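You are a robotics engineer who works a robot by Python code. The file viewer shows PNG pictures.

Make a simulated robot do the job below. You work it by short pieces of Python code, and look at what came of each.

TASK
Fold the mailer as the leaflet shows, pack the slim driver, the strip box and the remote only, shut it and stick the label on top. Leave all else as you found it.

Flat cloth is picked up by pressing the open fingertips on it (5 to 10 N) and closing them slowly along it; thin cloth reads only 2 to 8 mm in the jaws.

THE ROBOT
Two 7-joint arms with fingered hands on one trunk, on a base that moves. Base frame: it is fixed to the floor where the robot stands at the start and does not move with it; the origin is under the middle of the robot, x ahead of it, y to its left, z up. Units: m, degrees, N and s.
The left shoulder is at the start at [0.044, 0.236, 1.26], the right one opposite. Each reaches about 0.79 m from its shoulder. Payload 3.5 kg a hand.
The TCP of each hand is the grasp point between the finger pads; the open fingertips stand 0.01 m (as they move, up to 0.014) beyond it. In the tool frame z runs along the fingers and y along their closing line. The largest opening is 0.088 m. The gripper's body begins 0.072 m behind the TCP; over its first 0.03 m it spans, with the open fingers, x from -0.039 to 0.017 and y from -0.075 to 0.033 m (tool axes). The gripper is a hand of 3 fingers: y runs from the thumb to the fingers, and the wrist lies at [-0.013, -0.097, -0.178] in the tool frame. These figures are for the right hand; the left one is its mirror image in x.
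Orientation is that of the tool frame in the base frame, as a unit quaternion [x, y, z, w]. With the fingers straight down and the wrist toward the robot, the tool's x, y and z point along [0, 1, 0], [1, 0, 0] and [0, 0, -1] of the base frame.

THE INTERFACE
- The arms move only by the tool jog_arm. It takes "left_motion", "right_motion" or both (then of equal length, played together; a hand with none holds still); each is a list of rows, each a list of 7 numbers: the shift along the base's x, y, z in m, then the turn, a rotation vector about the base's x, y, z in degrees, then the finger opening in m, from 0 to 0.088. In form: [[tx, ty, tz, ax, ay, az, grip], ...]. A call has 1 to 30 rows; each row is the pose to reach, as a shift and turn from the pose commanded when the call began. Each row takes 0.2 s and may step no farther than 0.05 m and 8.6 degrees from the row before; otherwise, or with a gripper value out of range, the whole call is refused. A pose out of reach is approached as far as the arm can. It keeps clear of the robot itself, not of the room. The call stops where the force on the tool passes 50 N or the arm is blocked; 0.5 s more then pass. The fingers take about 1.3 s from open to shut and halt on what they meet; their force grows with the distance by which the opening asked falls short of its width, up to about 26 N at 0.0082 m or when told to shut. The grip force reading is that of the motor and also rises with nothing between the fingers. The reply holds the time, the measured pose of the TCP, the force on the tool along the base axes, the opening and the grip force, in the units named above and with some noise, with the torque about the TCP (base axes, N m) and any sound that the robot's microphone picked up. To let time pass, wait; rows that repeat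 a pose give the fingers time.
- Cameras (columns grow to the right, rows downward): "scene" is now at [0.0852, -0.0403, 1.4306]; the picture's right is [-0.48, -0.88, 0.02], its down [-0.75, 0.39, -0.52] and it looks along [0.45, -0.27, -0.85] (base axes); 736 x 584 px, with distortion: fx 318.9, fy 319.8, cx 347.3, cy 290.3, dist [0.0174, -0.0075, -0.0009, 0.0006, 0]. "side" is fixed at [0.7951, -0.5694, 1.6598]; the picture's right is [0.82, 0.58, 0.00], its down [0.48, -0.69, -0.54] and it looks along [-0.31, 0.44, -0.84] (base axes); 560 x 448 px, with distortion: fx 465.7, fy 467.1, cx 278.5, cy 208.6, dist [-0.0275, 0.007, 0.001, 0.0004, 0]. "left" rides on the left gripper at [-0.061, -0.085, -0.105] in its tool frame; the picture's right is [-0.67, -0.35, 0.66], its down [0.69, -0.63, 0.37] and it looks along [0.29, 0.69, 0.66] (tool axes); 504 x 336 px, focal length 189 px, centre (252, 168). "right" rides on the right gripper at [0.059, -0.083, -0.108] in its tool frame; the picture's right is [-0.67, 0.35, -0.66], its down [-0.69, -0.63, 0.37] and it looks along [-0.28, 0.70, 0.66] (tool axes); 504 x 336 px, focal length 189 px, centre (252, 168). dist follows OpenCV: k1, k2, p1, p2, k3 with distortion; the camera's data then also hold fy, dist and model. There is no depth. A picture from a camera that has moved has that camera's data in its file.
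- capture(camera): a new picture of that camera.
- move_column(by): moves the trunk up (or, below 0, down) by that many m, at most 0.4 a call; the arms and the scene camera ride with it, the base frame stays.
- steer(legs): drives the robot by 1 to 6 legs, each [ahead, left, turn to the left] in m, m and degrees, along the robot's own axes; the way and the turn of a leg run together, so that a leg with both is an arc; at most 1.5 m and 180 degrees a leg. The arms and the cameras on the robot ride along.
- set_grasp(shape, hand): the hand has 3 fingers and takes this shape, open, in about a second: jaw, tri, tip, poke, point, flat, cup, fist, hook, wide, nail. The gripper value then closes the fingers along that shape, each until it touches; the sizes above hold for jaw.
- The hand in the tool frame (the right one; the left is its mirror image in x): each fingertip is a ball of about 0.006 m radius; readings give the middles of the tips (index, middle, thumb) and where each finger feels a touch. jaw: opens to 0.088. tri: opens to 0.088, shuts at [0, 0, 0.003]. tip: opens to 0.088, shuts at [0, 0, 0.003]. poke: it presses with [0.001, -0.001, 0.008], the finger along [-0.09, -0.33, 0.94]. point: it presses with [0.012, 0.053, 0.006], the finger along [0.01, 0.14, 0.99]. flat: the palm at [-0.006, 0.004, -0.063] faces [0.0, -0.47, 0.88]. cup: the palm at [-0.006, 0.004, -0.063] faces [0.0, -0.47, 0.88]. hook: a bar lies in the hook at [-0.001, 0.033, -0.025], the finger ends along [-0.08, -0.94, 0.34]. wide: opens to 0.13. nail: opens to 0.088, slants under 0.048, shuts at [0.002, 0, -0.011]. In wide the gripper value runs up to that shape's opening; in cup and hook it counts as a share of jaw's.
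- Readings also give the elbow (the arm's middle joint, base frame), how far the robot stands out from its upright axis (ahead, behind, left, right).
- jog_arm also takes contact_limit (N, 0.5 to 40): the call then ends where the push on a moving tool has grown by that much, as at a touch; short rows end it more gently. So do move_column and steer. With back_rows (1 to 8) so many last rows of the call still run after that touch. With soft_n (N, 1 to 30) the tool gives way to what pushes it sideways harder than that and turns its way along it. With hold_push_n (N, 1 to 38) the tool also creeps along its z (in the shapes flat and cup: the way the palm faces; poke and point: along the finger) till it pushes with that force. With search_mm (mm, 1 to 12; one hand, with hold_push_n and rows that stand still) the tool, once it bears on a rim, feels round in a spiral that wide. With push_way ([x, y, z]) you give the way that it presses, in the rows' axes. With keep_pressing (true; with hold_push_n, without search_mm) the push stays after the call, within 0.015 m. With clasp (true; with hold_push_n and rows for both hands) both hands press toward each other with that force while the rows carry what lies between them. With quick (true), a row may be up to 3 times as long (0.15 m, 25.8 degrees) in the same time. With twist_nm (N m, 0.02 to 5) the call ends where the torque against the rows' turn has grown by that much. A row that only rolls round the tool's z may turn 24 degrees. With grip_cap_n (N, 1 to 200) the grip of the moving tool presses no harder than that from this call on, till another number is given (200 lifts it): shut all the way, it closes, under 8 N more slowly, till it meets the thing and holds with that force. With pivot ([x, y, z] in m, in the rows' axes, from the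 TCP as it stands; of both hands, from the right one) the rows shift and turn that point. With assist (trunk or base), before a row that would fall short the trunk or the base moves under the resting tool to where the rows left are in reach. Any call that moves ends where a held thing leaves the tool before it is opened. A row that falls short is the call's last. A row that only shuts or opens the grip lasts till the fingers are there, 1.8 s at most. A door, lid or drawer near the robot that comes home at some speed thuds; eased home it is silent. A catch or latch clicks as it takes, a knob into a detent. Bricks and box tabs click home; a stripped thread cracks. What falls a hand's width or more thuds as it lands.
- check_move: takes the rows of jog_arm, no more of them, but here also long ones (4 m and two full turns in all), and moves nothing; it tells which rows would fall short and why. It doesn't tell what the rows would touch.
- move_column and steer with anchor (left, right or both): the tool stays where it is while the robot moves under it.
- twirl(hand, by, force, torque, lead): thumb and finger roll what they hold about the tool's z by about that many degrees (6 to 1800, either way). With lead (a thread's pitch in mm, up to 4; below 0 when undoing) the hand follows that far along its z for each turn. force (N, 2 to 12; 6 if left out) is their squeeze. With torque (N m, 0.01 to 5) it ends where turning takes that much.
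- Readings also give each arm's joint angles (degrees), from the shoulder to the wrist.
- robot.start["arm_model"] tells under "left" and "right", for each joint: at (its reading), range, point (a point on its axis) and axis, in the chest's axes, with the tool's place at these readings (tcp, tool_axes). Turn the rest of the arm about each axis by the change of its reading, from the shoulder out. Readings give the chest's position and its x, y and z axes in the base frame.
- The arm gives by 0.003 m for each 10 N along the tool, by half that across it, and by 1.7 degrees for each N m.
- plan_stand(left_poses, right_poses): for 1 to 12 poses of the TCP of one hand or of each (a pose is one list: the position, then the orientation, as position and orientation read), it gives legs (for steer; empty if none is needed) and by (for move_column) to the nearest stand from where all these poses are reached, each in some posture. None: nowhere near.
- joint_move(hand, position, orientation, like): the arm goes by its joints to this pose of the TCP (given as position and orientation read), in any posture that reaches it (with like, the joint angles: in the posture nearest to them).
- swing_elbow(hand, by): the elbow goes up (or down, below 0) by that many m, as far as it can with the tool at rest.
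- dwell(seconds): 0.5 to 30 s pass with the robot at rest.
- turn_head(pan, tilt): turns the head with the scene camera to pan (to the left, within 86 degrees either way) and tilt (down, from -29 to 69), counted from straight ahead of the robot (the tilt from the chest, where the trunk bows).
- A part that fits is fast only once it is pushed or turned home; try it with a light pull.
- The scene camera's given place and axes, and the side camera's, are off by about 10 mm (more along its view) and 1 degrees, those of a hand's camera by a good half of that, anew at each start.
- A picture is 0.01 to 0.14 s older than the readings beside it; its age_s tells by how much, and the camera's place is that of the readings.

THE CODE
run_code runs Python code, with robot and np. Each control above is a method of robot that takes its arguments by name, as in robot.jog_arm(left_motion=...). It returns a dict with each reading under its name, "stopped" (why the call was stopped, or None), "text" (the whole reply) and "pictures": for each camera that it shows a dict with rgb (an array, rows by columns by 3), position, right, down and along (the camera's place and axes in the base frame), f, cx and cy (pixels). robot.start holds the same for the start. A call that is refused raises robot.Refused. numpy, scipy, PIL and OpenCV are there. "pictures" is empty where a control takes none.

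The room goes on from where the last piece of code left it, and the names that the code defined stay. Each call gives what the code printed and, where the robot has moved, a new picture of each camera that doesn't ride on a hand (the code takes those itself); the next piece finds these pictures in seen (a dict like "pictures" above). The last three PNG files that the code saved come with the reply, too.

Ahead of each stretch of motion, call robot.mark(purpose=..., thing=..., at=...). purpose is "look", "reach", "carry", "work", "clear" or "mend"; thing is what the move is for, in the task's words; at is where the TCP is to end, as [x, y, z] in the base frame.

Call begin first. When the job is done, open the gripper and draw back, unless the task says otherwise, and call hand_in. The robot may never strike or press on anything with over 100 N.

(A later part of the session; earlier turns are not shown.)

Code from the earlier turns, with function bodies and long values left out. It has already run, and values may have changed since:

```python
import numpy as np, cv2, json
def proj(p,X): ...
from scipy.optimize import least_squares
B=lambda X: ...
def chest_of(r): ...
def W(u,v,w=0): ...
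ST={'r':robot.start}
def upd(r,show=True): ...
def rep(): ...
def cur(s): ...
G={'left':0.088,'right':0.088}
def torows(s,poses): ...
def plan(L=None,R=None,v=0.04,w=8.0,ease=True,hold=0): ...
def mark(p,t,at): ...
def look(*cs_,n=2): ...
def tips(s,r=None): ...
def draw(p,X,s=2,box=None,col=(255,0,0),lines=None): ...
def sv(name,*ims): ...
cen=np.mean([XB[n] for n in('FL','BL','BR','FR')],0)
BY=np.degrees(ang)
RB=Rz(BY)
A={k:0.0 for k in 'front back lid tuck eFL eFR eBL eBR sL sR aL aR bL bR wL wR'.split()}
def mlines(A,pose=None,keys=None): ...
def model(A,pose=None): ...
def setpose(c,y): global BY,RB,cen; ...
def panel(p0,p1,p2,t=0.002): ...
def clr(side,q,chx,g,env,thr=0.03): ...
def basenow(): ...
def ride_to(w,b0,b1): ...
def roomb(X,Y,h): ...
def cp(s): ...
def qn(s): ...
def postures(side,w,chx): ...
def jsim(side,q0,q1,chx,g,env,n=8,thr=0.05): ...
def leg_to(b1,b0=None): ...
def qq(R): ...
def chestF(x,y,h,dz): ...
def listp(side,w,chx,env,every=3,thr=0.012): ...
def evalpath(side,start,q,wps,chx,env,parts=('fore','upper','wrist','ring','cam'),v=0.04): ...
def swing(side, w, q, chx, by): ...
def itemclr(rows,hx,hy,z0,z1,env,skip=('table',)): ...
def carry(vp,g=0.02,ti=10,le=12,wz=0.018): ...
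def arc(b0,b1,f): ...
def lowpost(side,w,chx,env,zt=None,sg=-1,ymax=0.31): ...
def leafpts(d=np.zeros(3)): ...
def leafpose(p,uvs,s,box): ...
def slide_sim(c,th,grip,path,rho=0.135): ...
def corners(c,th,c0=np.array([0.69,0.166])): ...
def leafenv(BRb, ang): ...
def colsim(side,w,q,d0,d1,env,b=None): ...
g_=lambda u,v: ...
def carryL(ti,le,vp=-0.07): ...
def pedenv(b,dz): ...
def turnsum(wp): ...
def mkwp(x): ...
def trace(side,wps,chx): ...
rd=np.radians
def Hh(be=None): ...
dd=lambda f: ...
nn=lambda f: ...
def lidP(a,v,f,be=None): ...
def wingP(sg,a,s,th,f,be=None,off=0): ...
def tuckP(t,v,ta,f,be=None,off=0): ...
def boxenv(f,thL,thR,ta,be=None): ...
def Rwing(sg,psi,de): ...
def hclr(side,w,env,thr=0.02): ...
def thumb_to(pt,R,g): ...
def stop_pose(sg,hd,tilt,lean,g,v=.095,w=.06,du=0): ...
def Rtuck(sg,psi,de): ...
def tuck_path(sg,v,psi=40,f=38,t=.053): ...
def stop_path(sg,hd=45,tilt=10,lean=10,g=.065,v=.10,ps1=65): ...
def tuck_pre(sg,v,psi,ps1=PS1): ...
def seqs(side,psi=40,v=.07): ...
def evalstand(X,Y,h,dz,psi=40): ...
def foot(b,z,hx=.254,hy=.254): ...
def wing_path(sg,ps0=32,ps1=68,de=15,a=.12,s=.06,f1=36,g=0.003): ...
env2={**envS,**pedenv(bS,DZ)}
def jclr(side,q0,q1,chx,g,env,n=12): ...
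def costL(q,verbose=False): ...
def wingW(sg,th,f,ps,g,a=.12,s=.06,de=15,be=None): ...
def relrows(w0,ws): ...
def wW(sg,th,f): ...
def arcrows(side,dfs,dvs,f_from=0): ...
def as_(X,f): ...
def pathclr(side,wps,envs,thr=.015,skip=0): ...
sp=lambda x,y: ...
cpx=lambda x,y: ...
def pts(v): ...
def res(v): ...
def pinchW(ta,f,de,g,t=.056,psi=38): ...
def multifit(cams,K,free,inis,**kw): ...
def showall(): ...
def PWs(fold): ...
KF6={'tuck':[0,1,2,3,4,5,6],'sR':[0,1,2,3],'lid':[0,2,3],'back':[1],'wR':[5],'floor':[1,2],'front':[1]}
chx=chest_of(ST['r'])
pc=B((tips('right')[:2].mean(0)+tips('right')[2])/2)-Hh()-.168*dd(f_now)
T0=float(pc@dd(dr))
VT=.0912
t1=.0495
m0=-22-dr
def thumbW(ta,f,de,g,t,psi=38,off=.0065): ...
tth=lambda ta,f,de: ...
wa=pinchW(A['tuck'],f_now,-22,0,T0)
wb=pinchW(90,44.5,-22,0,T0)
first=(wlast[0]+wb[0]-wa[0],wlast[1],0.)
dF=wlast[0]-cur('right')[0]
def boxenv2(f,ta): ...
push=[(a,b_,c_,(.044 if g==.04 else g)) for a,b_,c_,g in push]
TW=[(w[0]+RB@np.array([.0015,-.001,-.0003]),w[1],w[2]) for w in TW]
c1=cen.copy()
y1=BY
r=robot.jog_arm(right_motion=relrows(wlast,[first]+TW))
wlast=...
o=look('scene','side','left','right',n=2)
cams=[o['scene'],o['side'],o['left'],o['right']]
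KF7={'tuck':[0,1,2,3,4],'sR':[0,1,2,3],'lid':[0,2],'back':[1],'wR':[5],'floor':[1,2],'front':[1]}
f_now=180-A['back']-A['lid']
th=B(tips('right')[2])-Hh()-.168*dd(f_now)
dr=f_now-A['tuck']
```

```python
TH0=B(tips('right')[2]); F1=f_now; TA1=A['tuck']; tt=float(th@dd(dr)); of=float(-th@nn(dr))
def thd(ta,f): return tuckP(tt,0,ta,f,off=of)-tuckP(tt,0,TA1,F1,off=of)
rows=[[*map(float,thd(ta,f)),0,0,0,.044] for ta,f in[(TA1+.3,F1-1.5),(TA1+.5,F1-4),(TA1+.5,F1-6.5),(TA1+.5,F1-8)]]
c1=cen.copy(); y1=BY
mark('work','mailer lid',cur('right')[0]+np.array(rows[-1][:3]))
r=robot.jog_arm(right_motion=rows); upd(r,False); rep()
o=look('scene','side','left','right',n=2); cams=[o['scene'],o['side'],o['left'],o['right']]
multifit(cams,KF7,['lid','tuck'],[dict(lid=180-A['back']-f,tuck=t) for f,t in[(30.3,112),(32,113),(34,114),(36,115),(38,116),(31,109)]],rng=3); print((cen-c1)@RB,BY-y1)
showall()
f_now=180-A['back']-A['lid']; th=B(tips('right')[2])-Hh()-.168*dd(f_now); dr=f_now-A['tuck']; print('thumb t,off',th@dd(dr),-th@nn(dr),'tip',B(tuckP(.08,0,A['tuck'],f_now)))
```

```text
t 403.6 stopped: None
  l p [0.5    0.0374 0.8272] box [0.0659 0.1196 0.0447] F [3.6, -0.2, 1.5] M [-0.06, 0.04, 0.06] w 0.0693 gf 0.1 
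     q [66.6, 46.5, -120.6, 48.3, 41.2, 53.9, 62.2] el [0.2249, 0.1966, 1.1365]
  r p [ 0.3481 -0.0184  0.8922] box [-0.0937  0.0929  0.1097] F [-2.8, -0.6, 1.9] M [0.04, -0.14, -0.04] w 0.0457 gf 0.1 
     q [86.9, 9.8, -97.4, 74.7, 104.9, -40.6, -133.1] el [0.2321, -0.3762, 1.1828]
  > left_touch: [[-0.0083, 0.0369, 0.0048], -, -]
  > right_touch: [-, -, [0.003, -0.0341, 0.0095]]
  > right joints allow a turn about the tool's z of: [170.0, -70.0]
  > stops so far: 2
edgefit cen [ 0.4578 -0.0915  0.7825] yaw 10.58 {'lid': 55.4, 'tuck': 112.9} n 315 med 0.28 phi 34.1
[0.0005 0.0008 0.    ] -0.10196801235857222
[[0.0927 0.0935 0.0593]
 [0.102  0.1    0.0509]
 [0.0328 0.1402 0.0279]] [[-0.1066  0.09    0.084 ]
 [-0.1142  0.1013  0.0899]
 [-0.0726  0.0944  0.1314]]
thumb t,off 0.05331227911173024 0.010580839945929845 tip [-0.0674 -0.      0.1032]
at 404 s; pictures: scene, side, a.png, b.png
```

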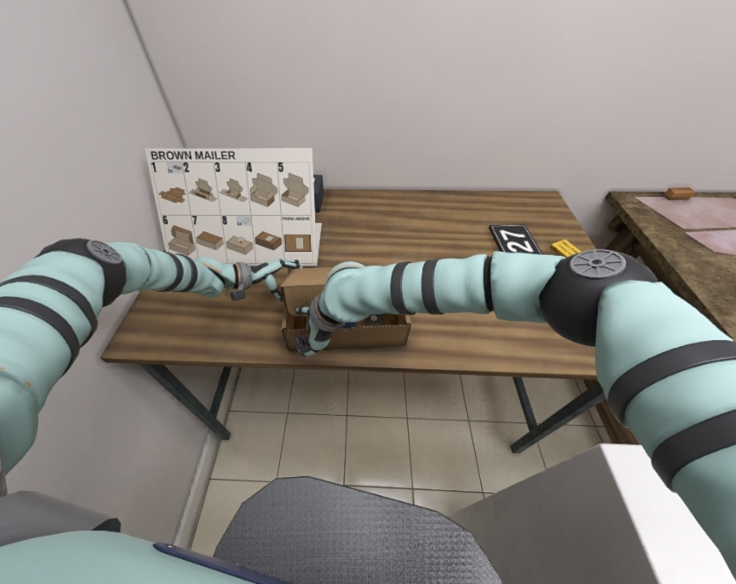

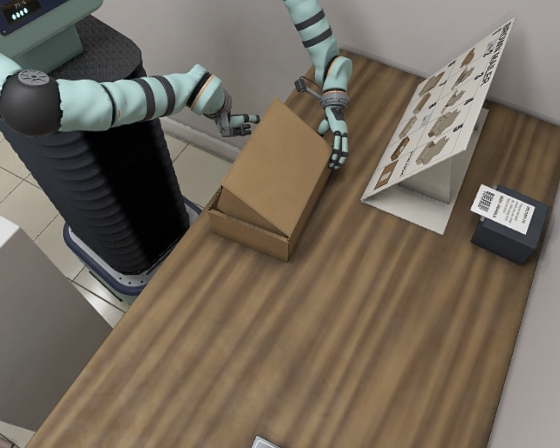

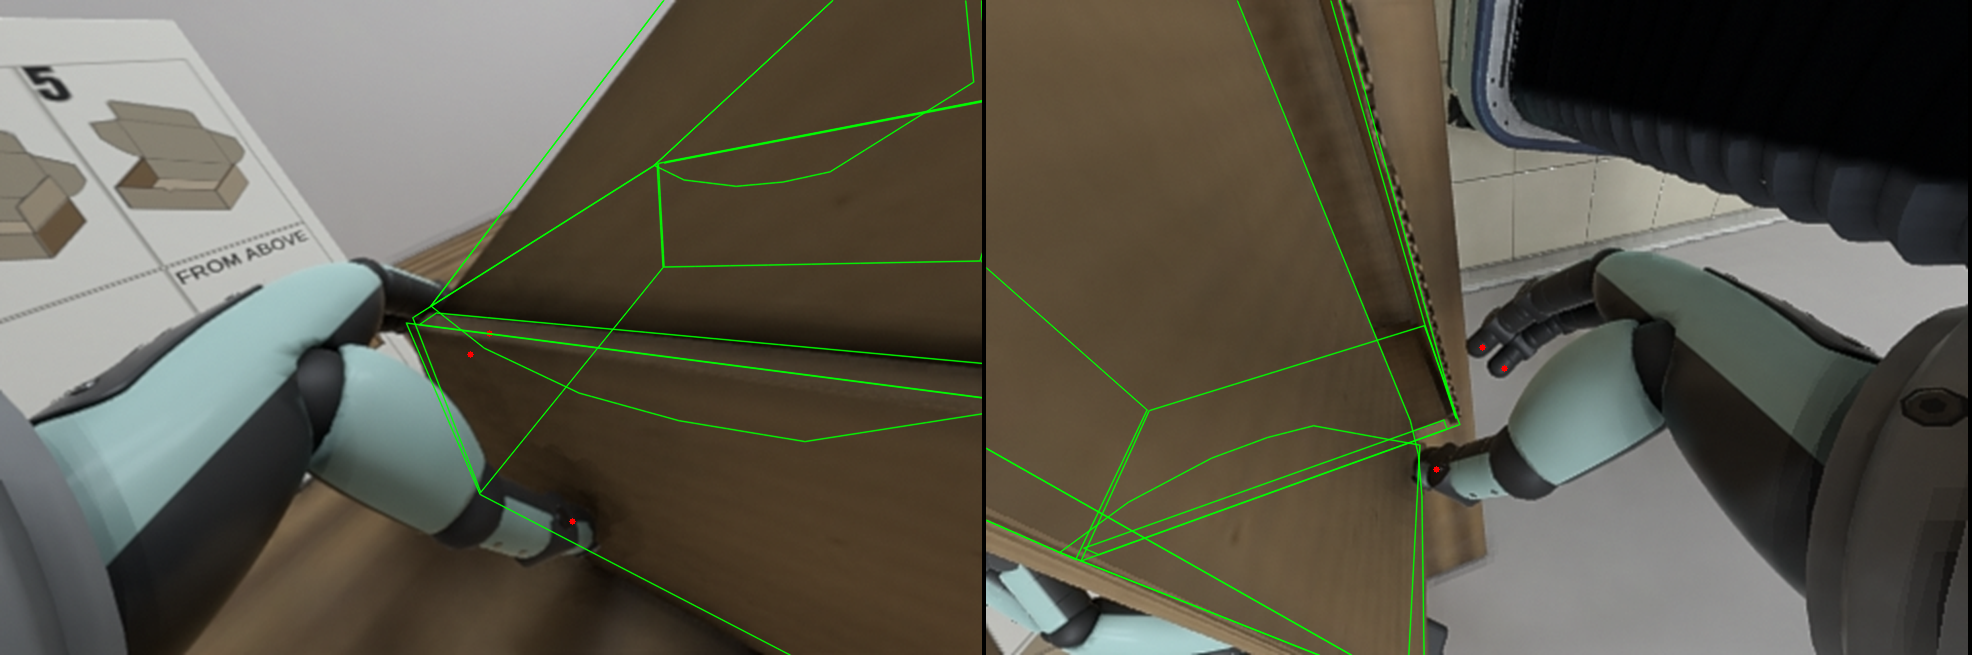

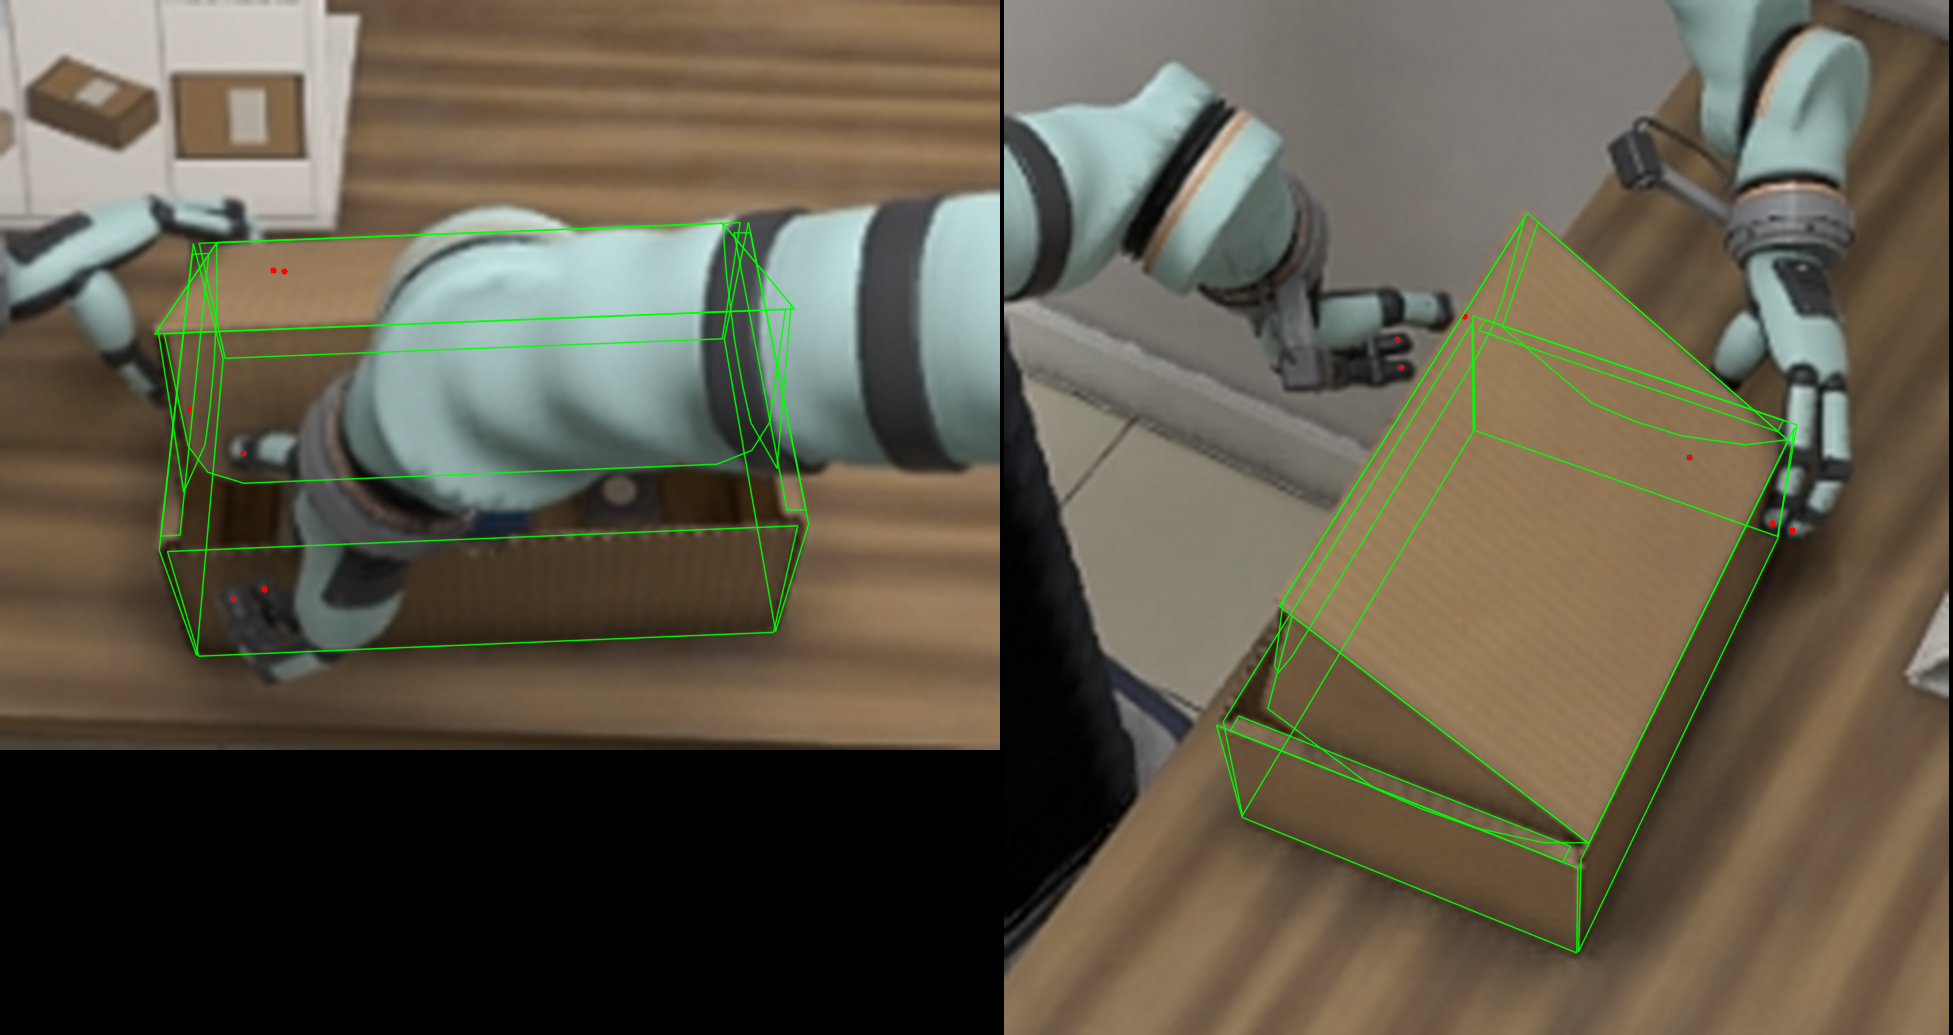

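```python
o=look('scene','side','left','right',n=6)
sv('a.png',draw(o['right'],None,8,(180,170,280,336)),draw(o['side'],None,14,(200,165,260,225)))
sv('b.png',draw(o['scene'],None,14,(275,275,315,340)),draw(o['scene'],None,14,(385,270,425,340)))
```

```text
at 404 s; pictures: a.png, b.png
```

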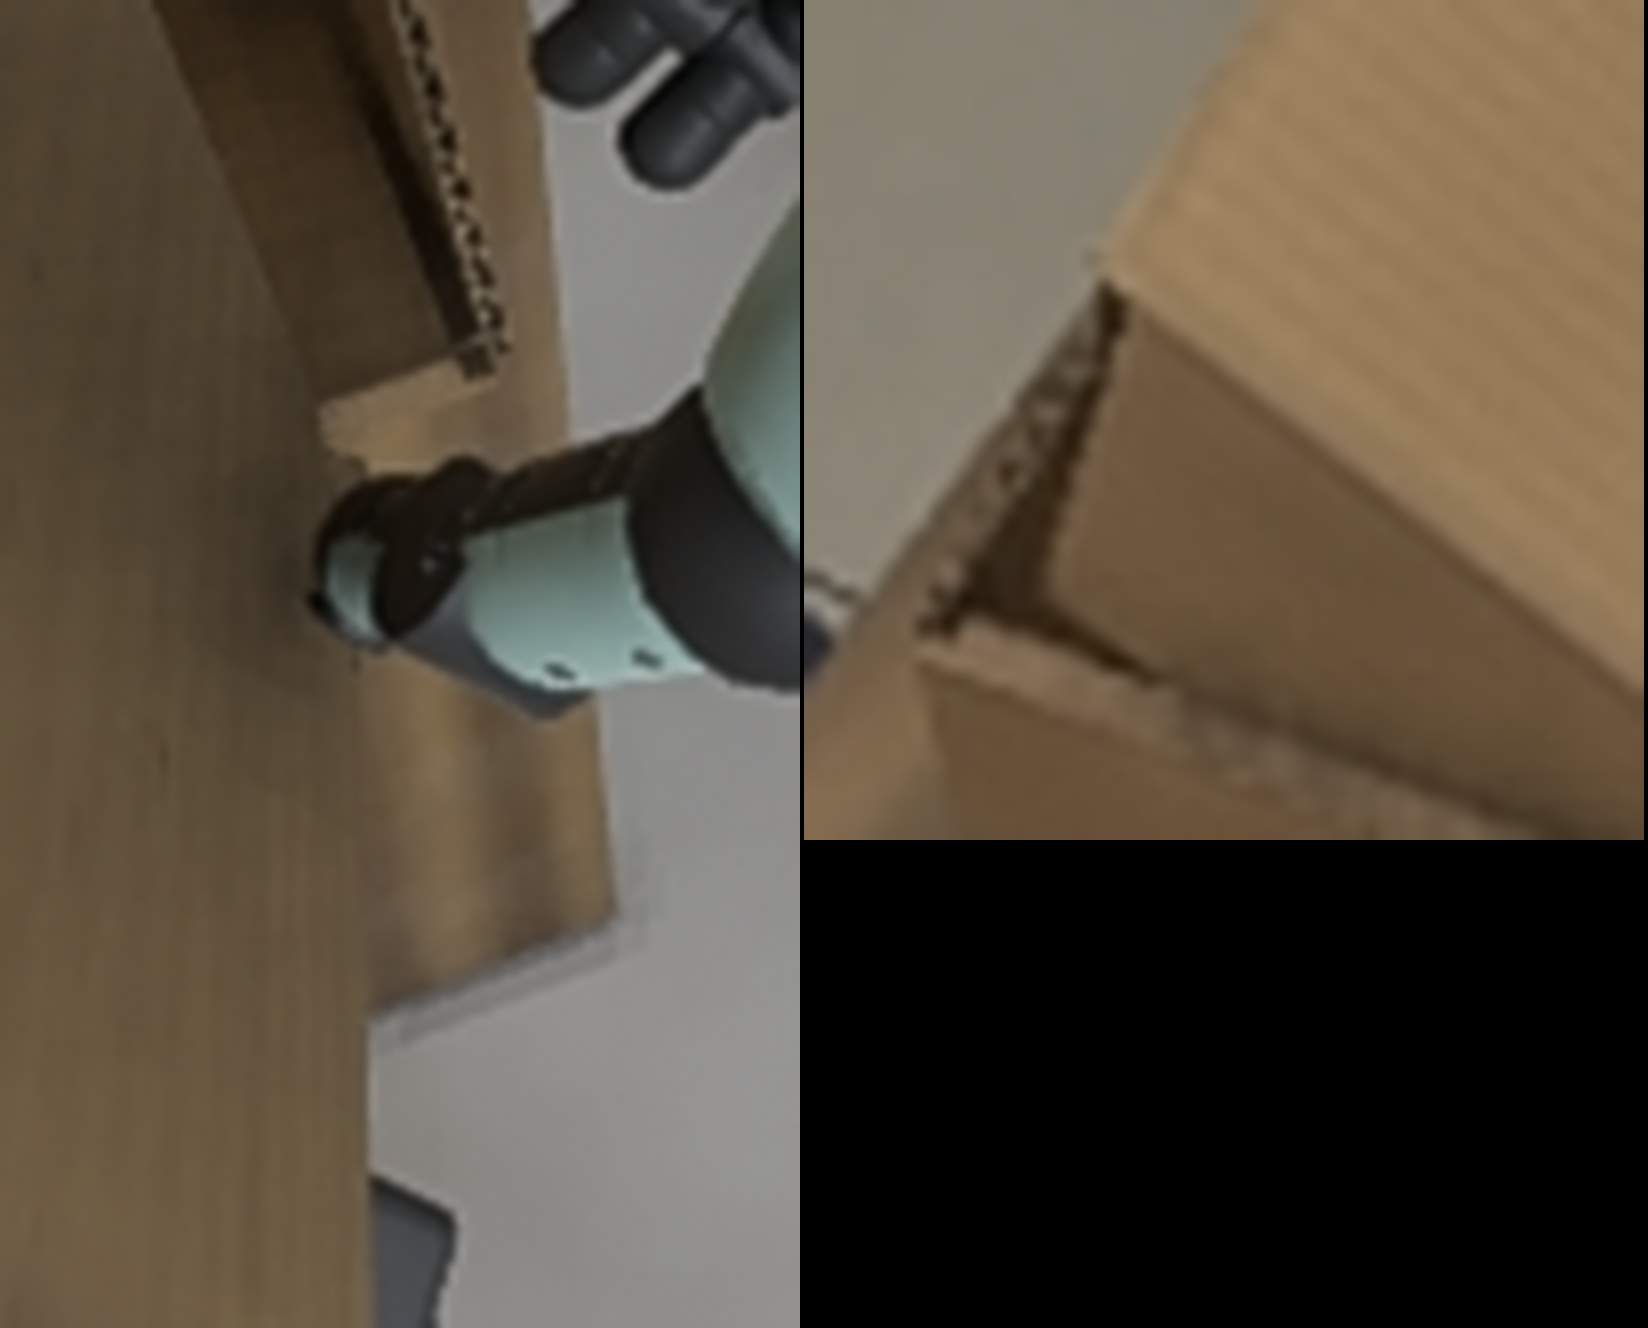

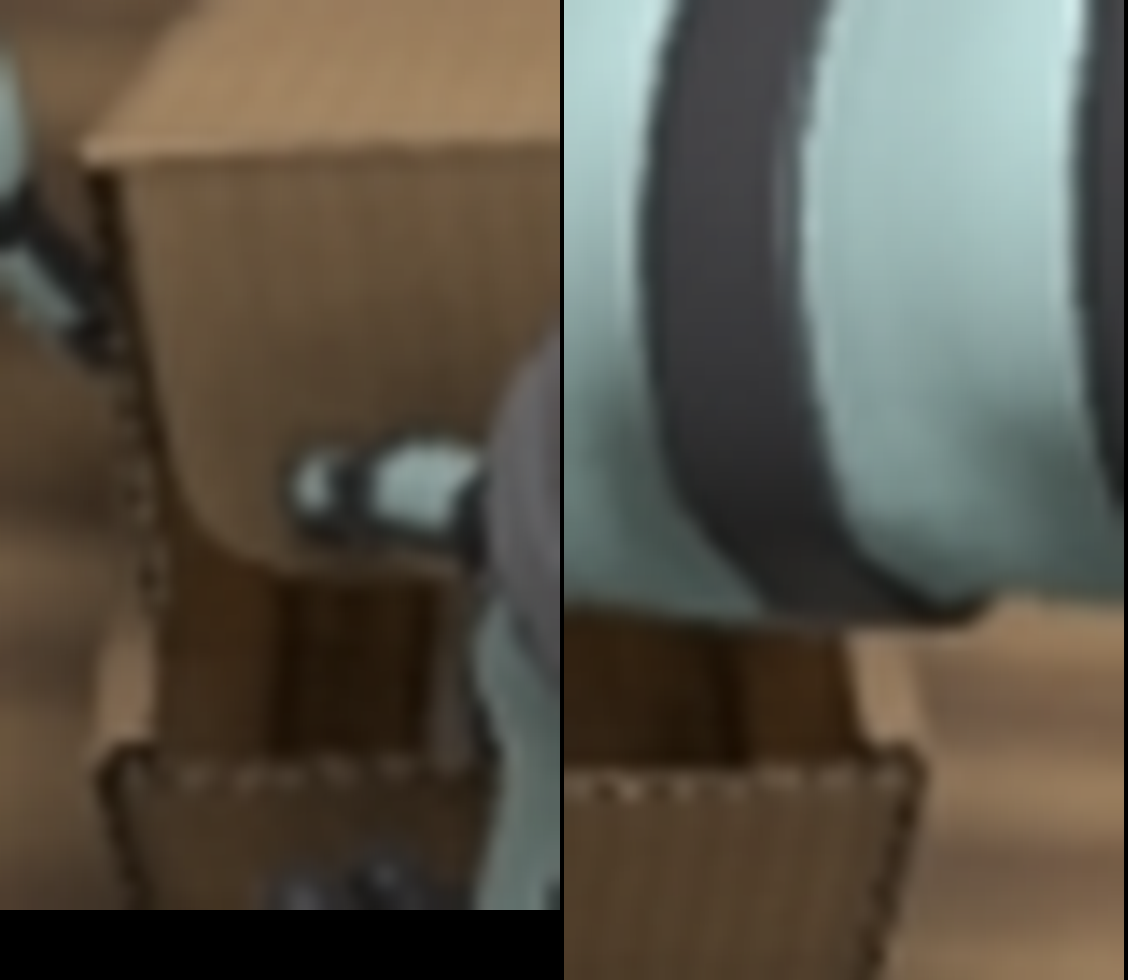

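```python
chx=chest_of(ST['r']); wl=cp('left'); RL=wl[1]
idx0=wl[0]+RL@np.array([-.005,.035+.0065,.002]); print('idx',B(idx0).round(4))
def Lat(pt): return (wl[0]+(pt-idx0),RL,.07)
lid_out=lambda a,v,f,off: lidP(a,v,f)-RB@nn(f)*off
Lp=[Lat(W(.103,.096,.072)),Lat(W(.107,.098,.104)),Lat(lid_out(.03,.099,f_now,.022)),Lat(lid_out(.085,.099,f_now,.016))]
e0=boxenv(f_now,89,89,105); print(pathclr('left',Lp,{'':e0},.012,skip=3))
for f in(34,20,0): print(f,hclr('left',Lat(lid_out(.085,.099,f,.0085)),boxenv(f,89,89,100),.012))
full=Lp+[Lat(lid_out(.085,.099,f,.008)) for f in(34,20,0)]
print(evalpath('left',wl,qn('left'),full,chx,env2)[1:])
pl=plan(L=Lp,v=.022); n=len(pl['left']); rL=torows('left',pl['left'])
dR=-RB@nn(dr)*.008; rR=[[*map(float,dR*min(1,(i+1)/2)),0,0,0,.044] for i in range(n)]; print(n,dR@RB)
c1=cen.copy(); y1=BY
mark('reach','mailer lid',Lp[-1][0])
r=robot.jog_arm(left_motion=rL,right_motion=rR); upd(r,False); rep()
o=look('scene','side','left','right',n=2); cams=[o['scene'],o['side'],o['left'],o['right']]
multifit(cams,KF7,['lid','tuck'],[dict(lid=180-A['back']-f,tuck=t) for f in(34,36) for t in(98,101,104,107)],rng=3); print((cen-c1)@RB,BY-y1)
showall()
f_now=180-A['back']-A['lid']; th=B(tips('right')[2])-Hh()-.168*dd(f_now); dr=f_now-A['tuck']; print('thumb t,off',th@dd(dr),-th@nn(dr),'tip',B(tuckP(.08,0,A['tuck'],f_now)))
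```

```text
idx [0.093  0.0924 0.0599]
{'lid:idxT': (7, 23), 'lid:idx': (9, 3), 'back:idxT': (8, 3), 'back:idx': (8, 3), 'sL:thT': (5, 3), 'sL:th': (12, 3), 'lid:midT': (6, 23)}
34 {'lid:idxT': 0, 'lid:mid': 9, 'lid:idx': 8, 'lid:midT': -1, 'wL:mid': 11, 'wL:midT': 8, 'wL2:mid': 11, 'wL2:midT': 8}
20 {'lid:idxT': 0, 'lid:mid': 6, 'lid:idx': 9, 'lid:midT': -4, 'wL:mid': 9, 'wL:midT': 7, 'wL2:mid': 9, 'wL2:midT': 7, 'sL:thT': 8}
0 {'lid:idxT': 0, 'lid:mid': 3, 'lid:idx': 9, 'lid:midT': -7, 'wL:mid': 5, 'wL:midT': 6, 'wL2:mid': 5, 'wL2:midT': 6, 'sL:mid': 6, 'sL:thT': 8, 'sL:midT': 10}
(array([  66.8704,   66.0506, -112.8707,   86.432 ,   54.1379,   37.3616,   42.0862]), {'jm': 24, 'miss': 0.0, 'clr': (92, 'wallL:upper'), 'dq': 16, 'ez': (1.16, 1.22)})
8 [-0.0078  0.      0.0015]
t 405.7 stopped: None
  l p [0.432  0.0303 0.9166] box [-0.0029  0.1245  0.1341] F [1.8, 0.6, 1.6] M [-0.02, -0.04, 0.05] w 0.0699 gf 0.0 
     q [74.8, 70.6, -114.3, 89.8, 49.7, 34.1, 52.0] el [0.182, 0.2795, 1.2301]
  r p [ 0.3432 -0.0208  0.8926] box [-0.0996  0.0906  0.1101] F [-1.3, 0.1, 1.2] M [0.01, -0.04, -0.01] w 0.0449 gf 0.0 
     q [87.4, 10.5, -98.0, 76.9, 103.5, -39.9, -131.0] el [0.2334, -0.3797, 1.187]
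  > left_touch: [-, [0.0101, 0.0394, 0.0057], -]
  > right_touch: [-, -, [0.0044, -0.0322, 0.0099]]
  > left joints allow a turn about the tool's z of: [100.0, -20.0]
  > right joints allow a turn about the tool's z of: [170.0, -70.0]
  > stops so far: 2
edgefit cen [ 0.4589 -0.0896  0.7825] yaw 11.79 {'lid': 56.5, 'tuck': 104.5} n 233 med 0.5 phi 33.0
[0.0015 0.0016 0.    ] 1.2014137630448793
[[ 0.0255  0.0952  0.1479]
 [ 0.0344  0.1033  0.1411]
 [-0.0339  0.1448  0.1173]] [[-0.1116  0.0893  0.0845]
 [-0.1189  0.1007  0.0903]
 [-0.0782  0.0909  0.1323]]
thumb t,off 0.05202644758798626 0.0083331720334271 tip [-0.0792  0.      0.1031]
at 406 s; pictures: scene, side, a.png, b.png
```

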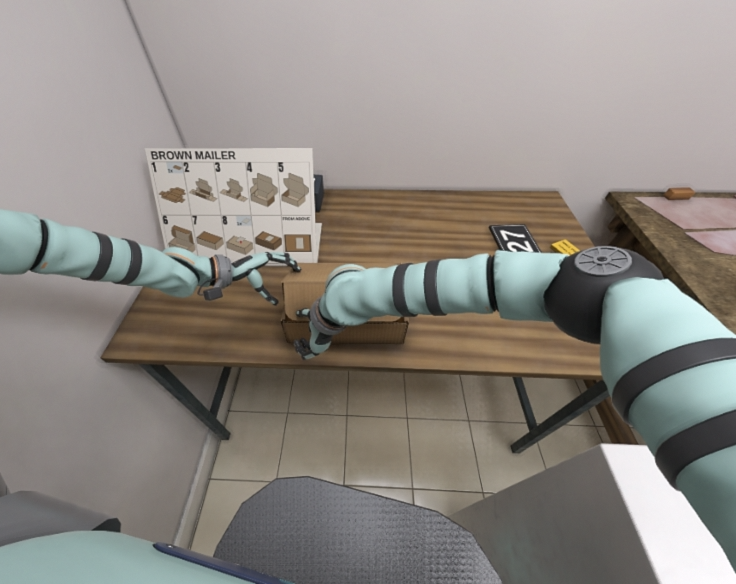

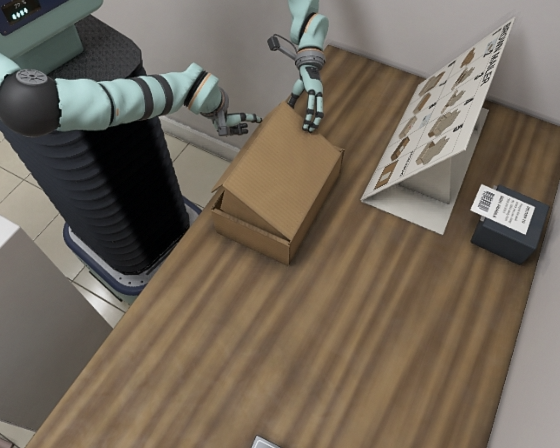

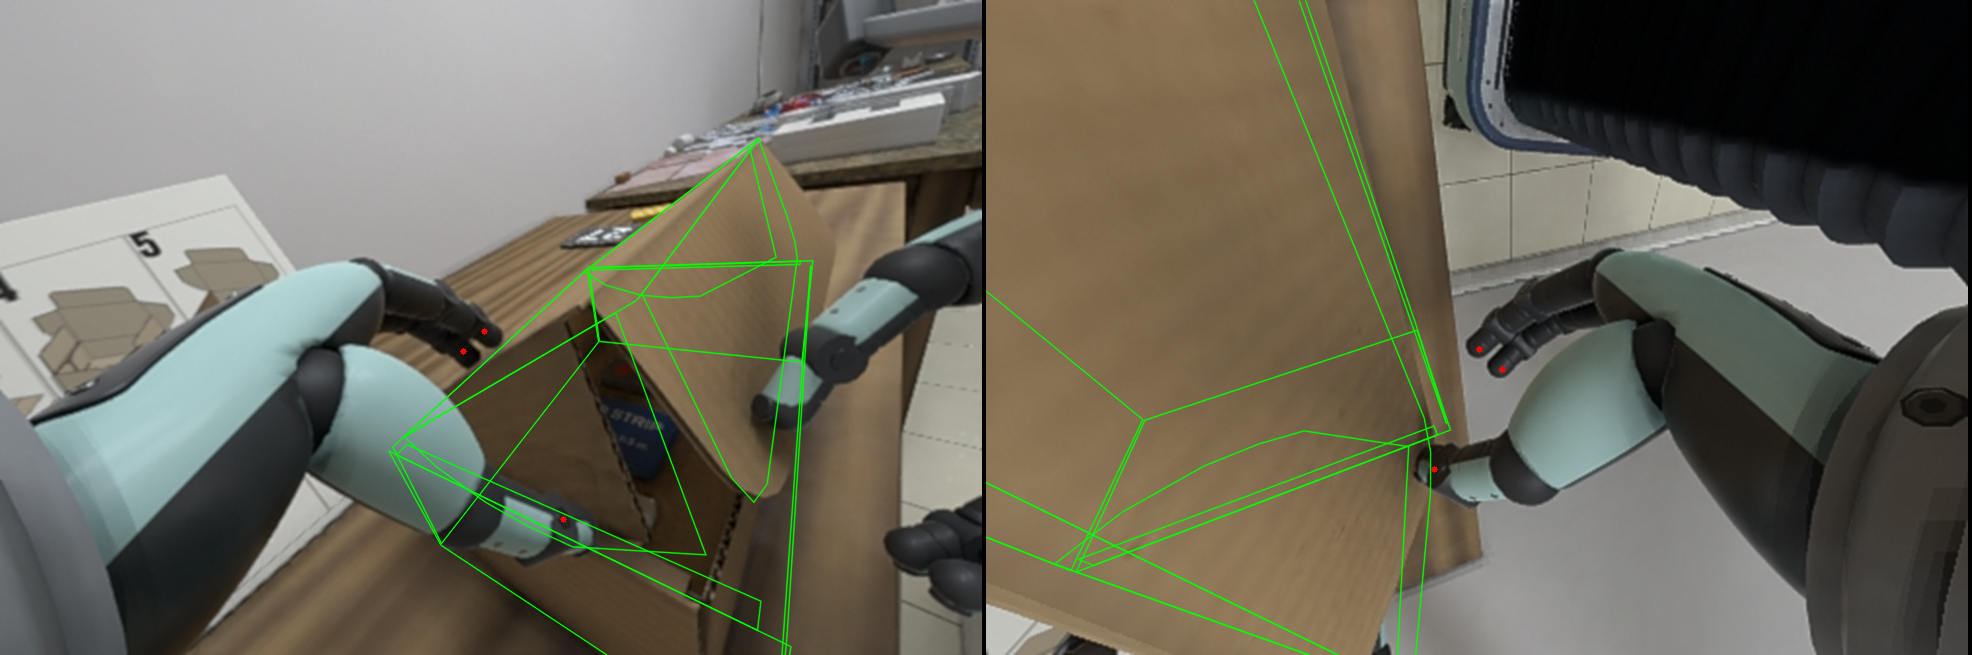

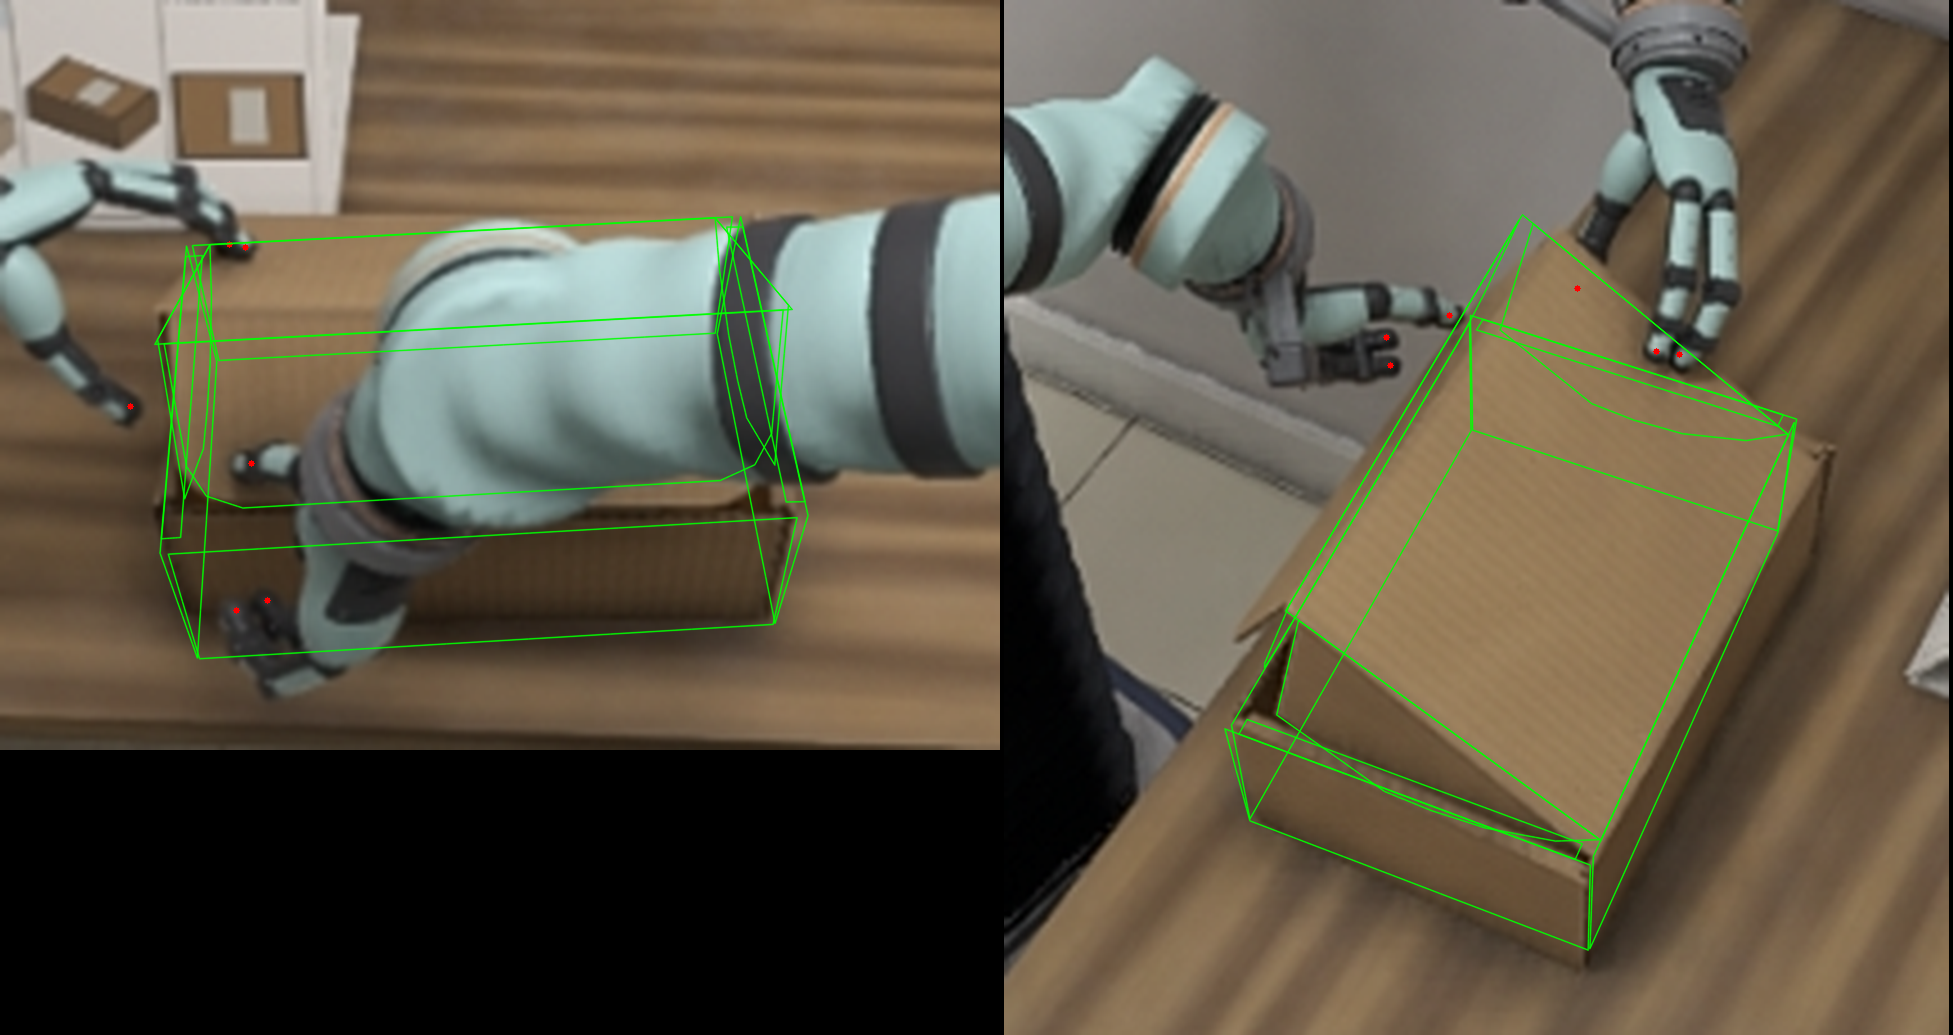

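```python
o=look('scene','side','left','right',n=4); cams=[o['scene'],o['side'],o['left'],o['right']]
Ak=dict(A); c1=cen.copy(); y1=BY
sp=lambda x,y:((x-1004+.5)/4.5-.5+160,(y+.5)/4.5-.5+50); lp=lambda x,y:((x+.5)/1.95-.5,(y+.5)/1.95-.5)
def pts(v):
    a=dict(Ak); a.update(back=89.5,lid=v[3],tuck=v[4],front=90); T,S=model(a,(c1+np.array([v[0],v[1],0]),y1+v[2])); return S
def res(v):
    S=pts(v); r=[]
    r+=list(proj(o['side'],S['sR'][3:4])[0]-sp(1586,968)); r+=list(proj(o['side'],S['sR'][2:3])[0]-sp(1588,876))
    r+=list(proj(o['side'],S['sL'][2:3])[0]-sp(1830,448)); r+=list(proj(o['side'],S['lid'][2:3])[0]-sp(1283,603))
    r+=list(proj(o['side'],S['tuck'][5:6])[0]-sp(1236,640))
    r+=list(proj(o['left'],S['lid'][1:2])[0]-lp(582,307)); r+=list(proj(o['left'],S['lid'][2:3])[0]-lp(762,140)); r+=list(proj(o['left'],S['front'][1:2])[0]-lp(703,605))
    r+=list(proj(o['left'],S['tuck'][2:3])[0]-lp(757,497))
    return np.array(r)
s=least_squares(res,[.012,0,-5,56,85],loss='soft_l1',x_scale=[.001,.001,1,1,1]); print(s.x,res(s.x).round(1))
setpose(c1+np.array([s.x[0],s.x[1],0]),y1+s.x[2]); A.update(back=89.5,lid=s.x[3],tuck=s.x[4],front=90)
KF8={'tuck':[0,1,2,3,4,5,6],'sR':[0,1,2,3],'sL':[1,2,3],'lid':[0,2,3],'back':[1],'wR':[5],'wL':[5],'floor':[1,2],'front':[0,1]}
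multifit(cams,KF8,['lid','tuck','back'],[{}],rng=3); print((cen-c1)@RB,BY-y1)
showall()
f_now=180-A['back']-A['lid']; th=B(tips('right')[2])-Hh()-.168*dd(f_now); dr=f_now-A['tuck']; print('thumb t,off',th@dd(dr),-th@nn(dr),'tip',B(tuckP(.08,0,A['tuck'],f_now)))
print('left a,off',[((B(x)-Hh())@dd(f_now),-(B(x)-Hh())@nn(f_now)) for x in tips('left')[:2]])
```

```text
[ 0.0101 -0.0026 -4.3695 59.0133 86.7957] [-2.1  0.1 -2.3  1.9 -0.9 -0.1  0.4  2.8 -1.5  0.3 -6.1  1.2 -1.2  1.8  2.   0.3 -0.1 -0.2]
edgefit cen [ 0.4694 -0.0904  0.7825] yaw 7.73 {'lid': 58.1, 'tuck': 88.1, 'back': 90.1} n 488 med 0.31 phi 31.8
[ 0.0103 -0.0021  0.    ] -4.059588698814326
[[ 0.0085  0.0989  0.1479]
 [ 0.0167  0.1076  0.1411]
 [-0.0543  0.1442  0.1173]] [[-0.1279  0.0833  0.0845]
 [-0.136   0.0942  0.0903]
 [-0.0947  0.0873  0.1323]]
thumb t,off 0.05833466730847884 0.008813648925359964 tip [-0.0993 -0.      0.1094]
left a,off [(np.float64(0.09922416176157968), np.float64(0.009545146803629443)), (np.float64(0.08868935829422614), np.float64(0.008136998680497807))]
at 406 s; pictures: a.png, b.png
```

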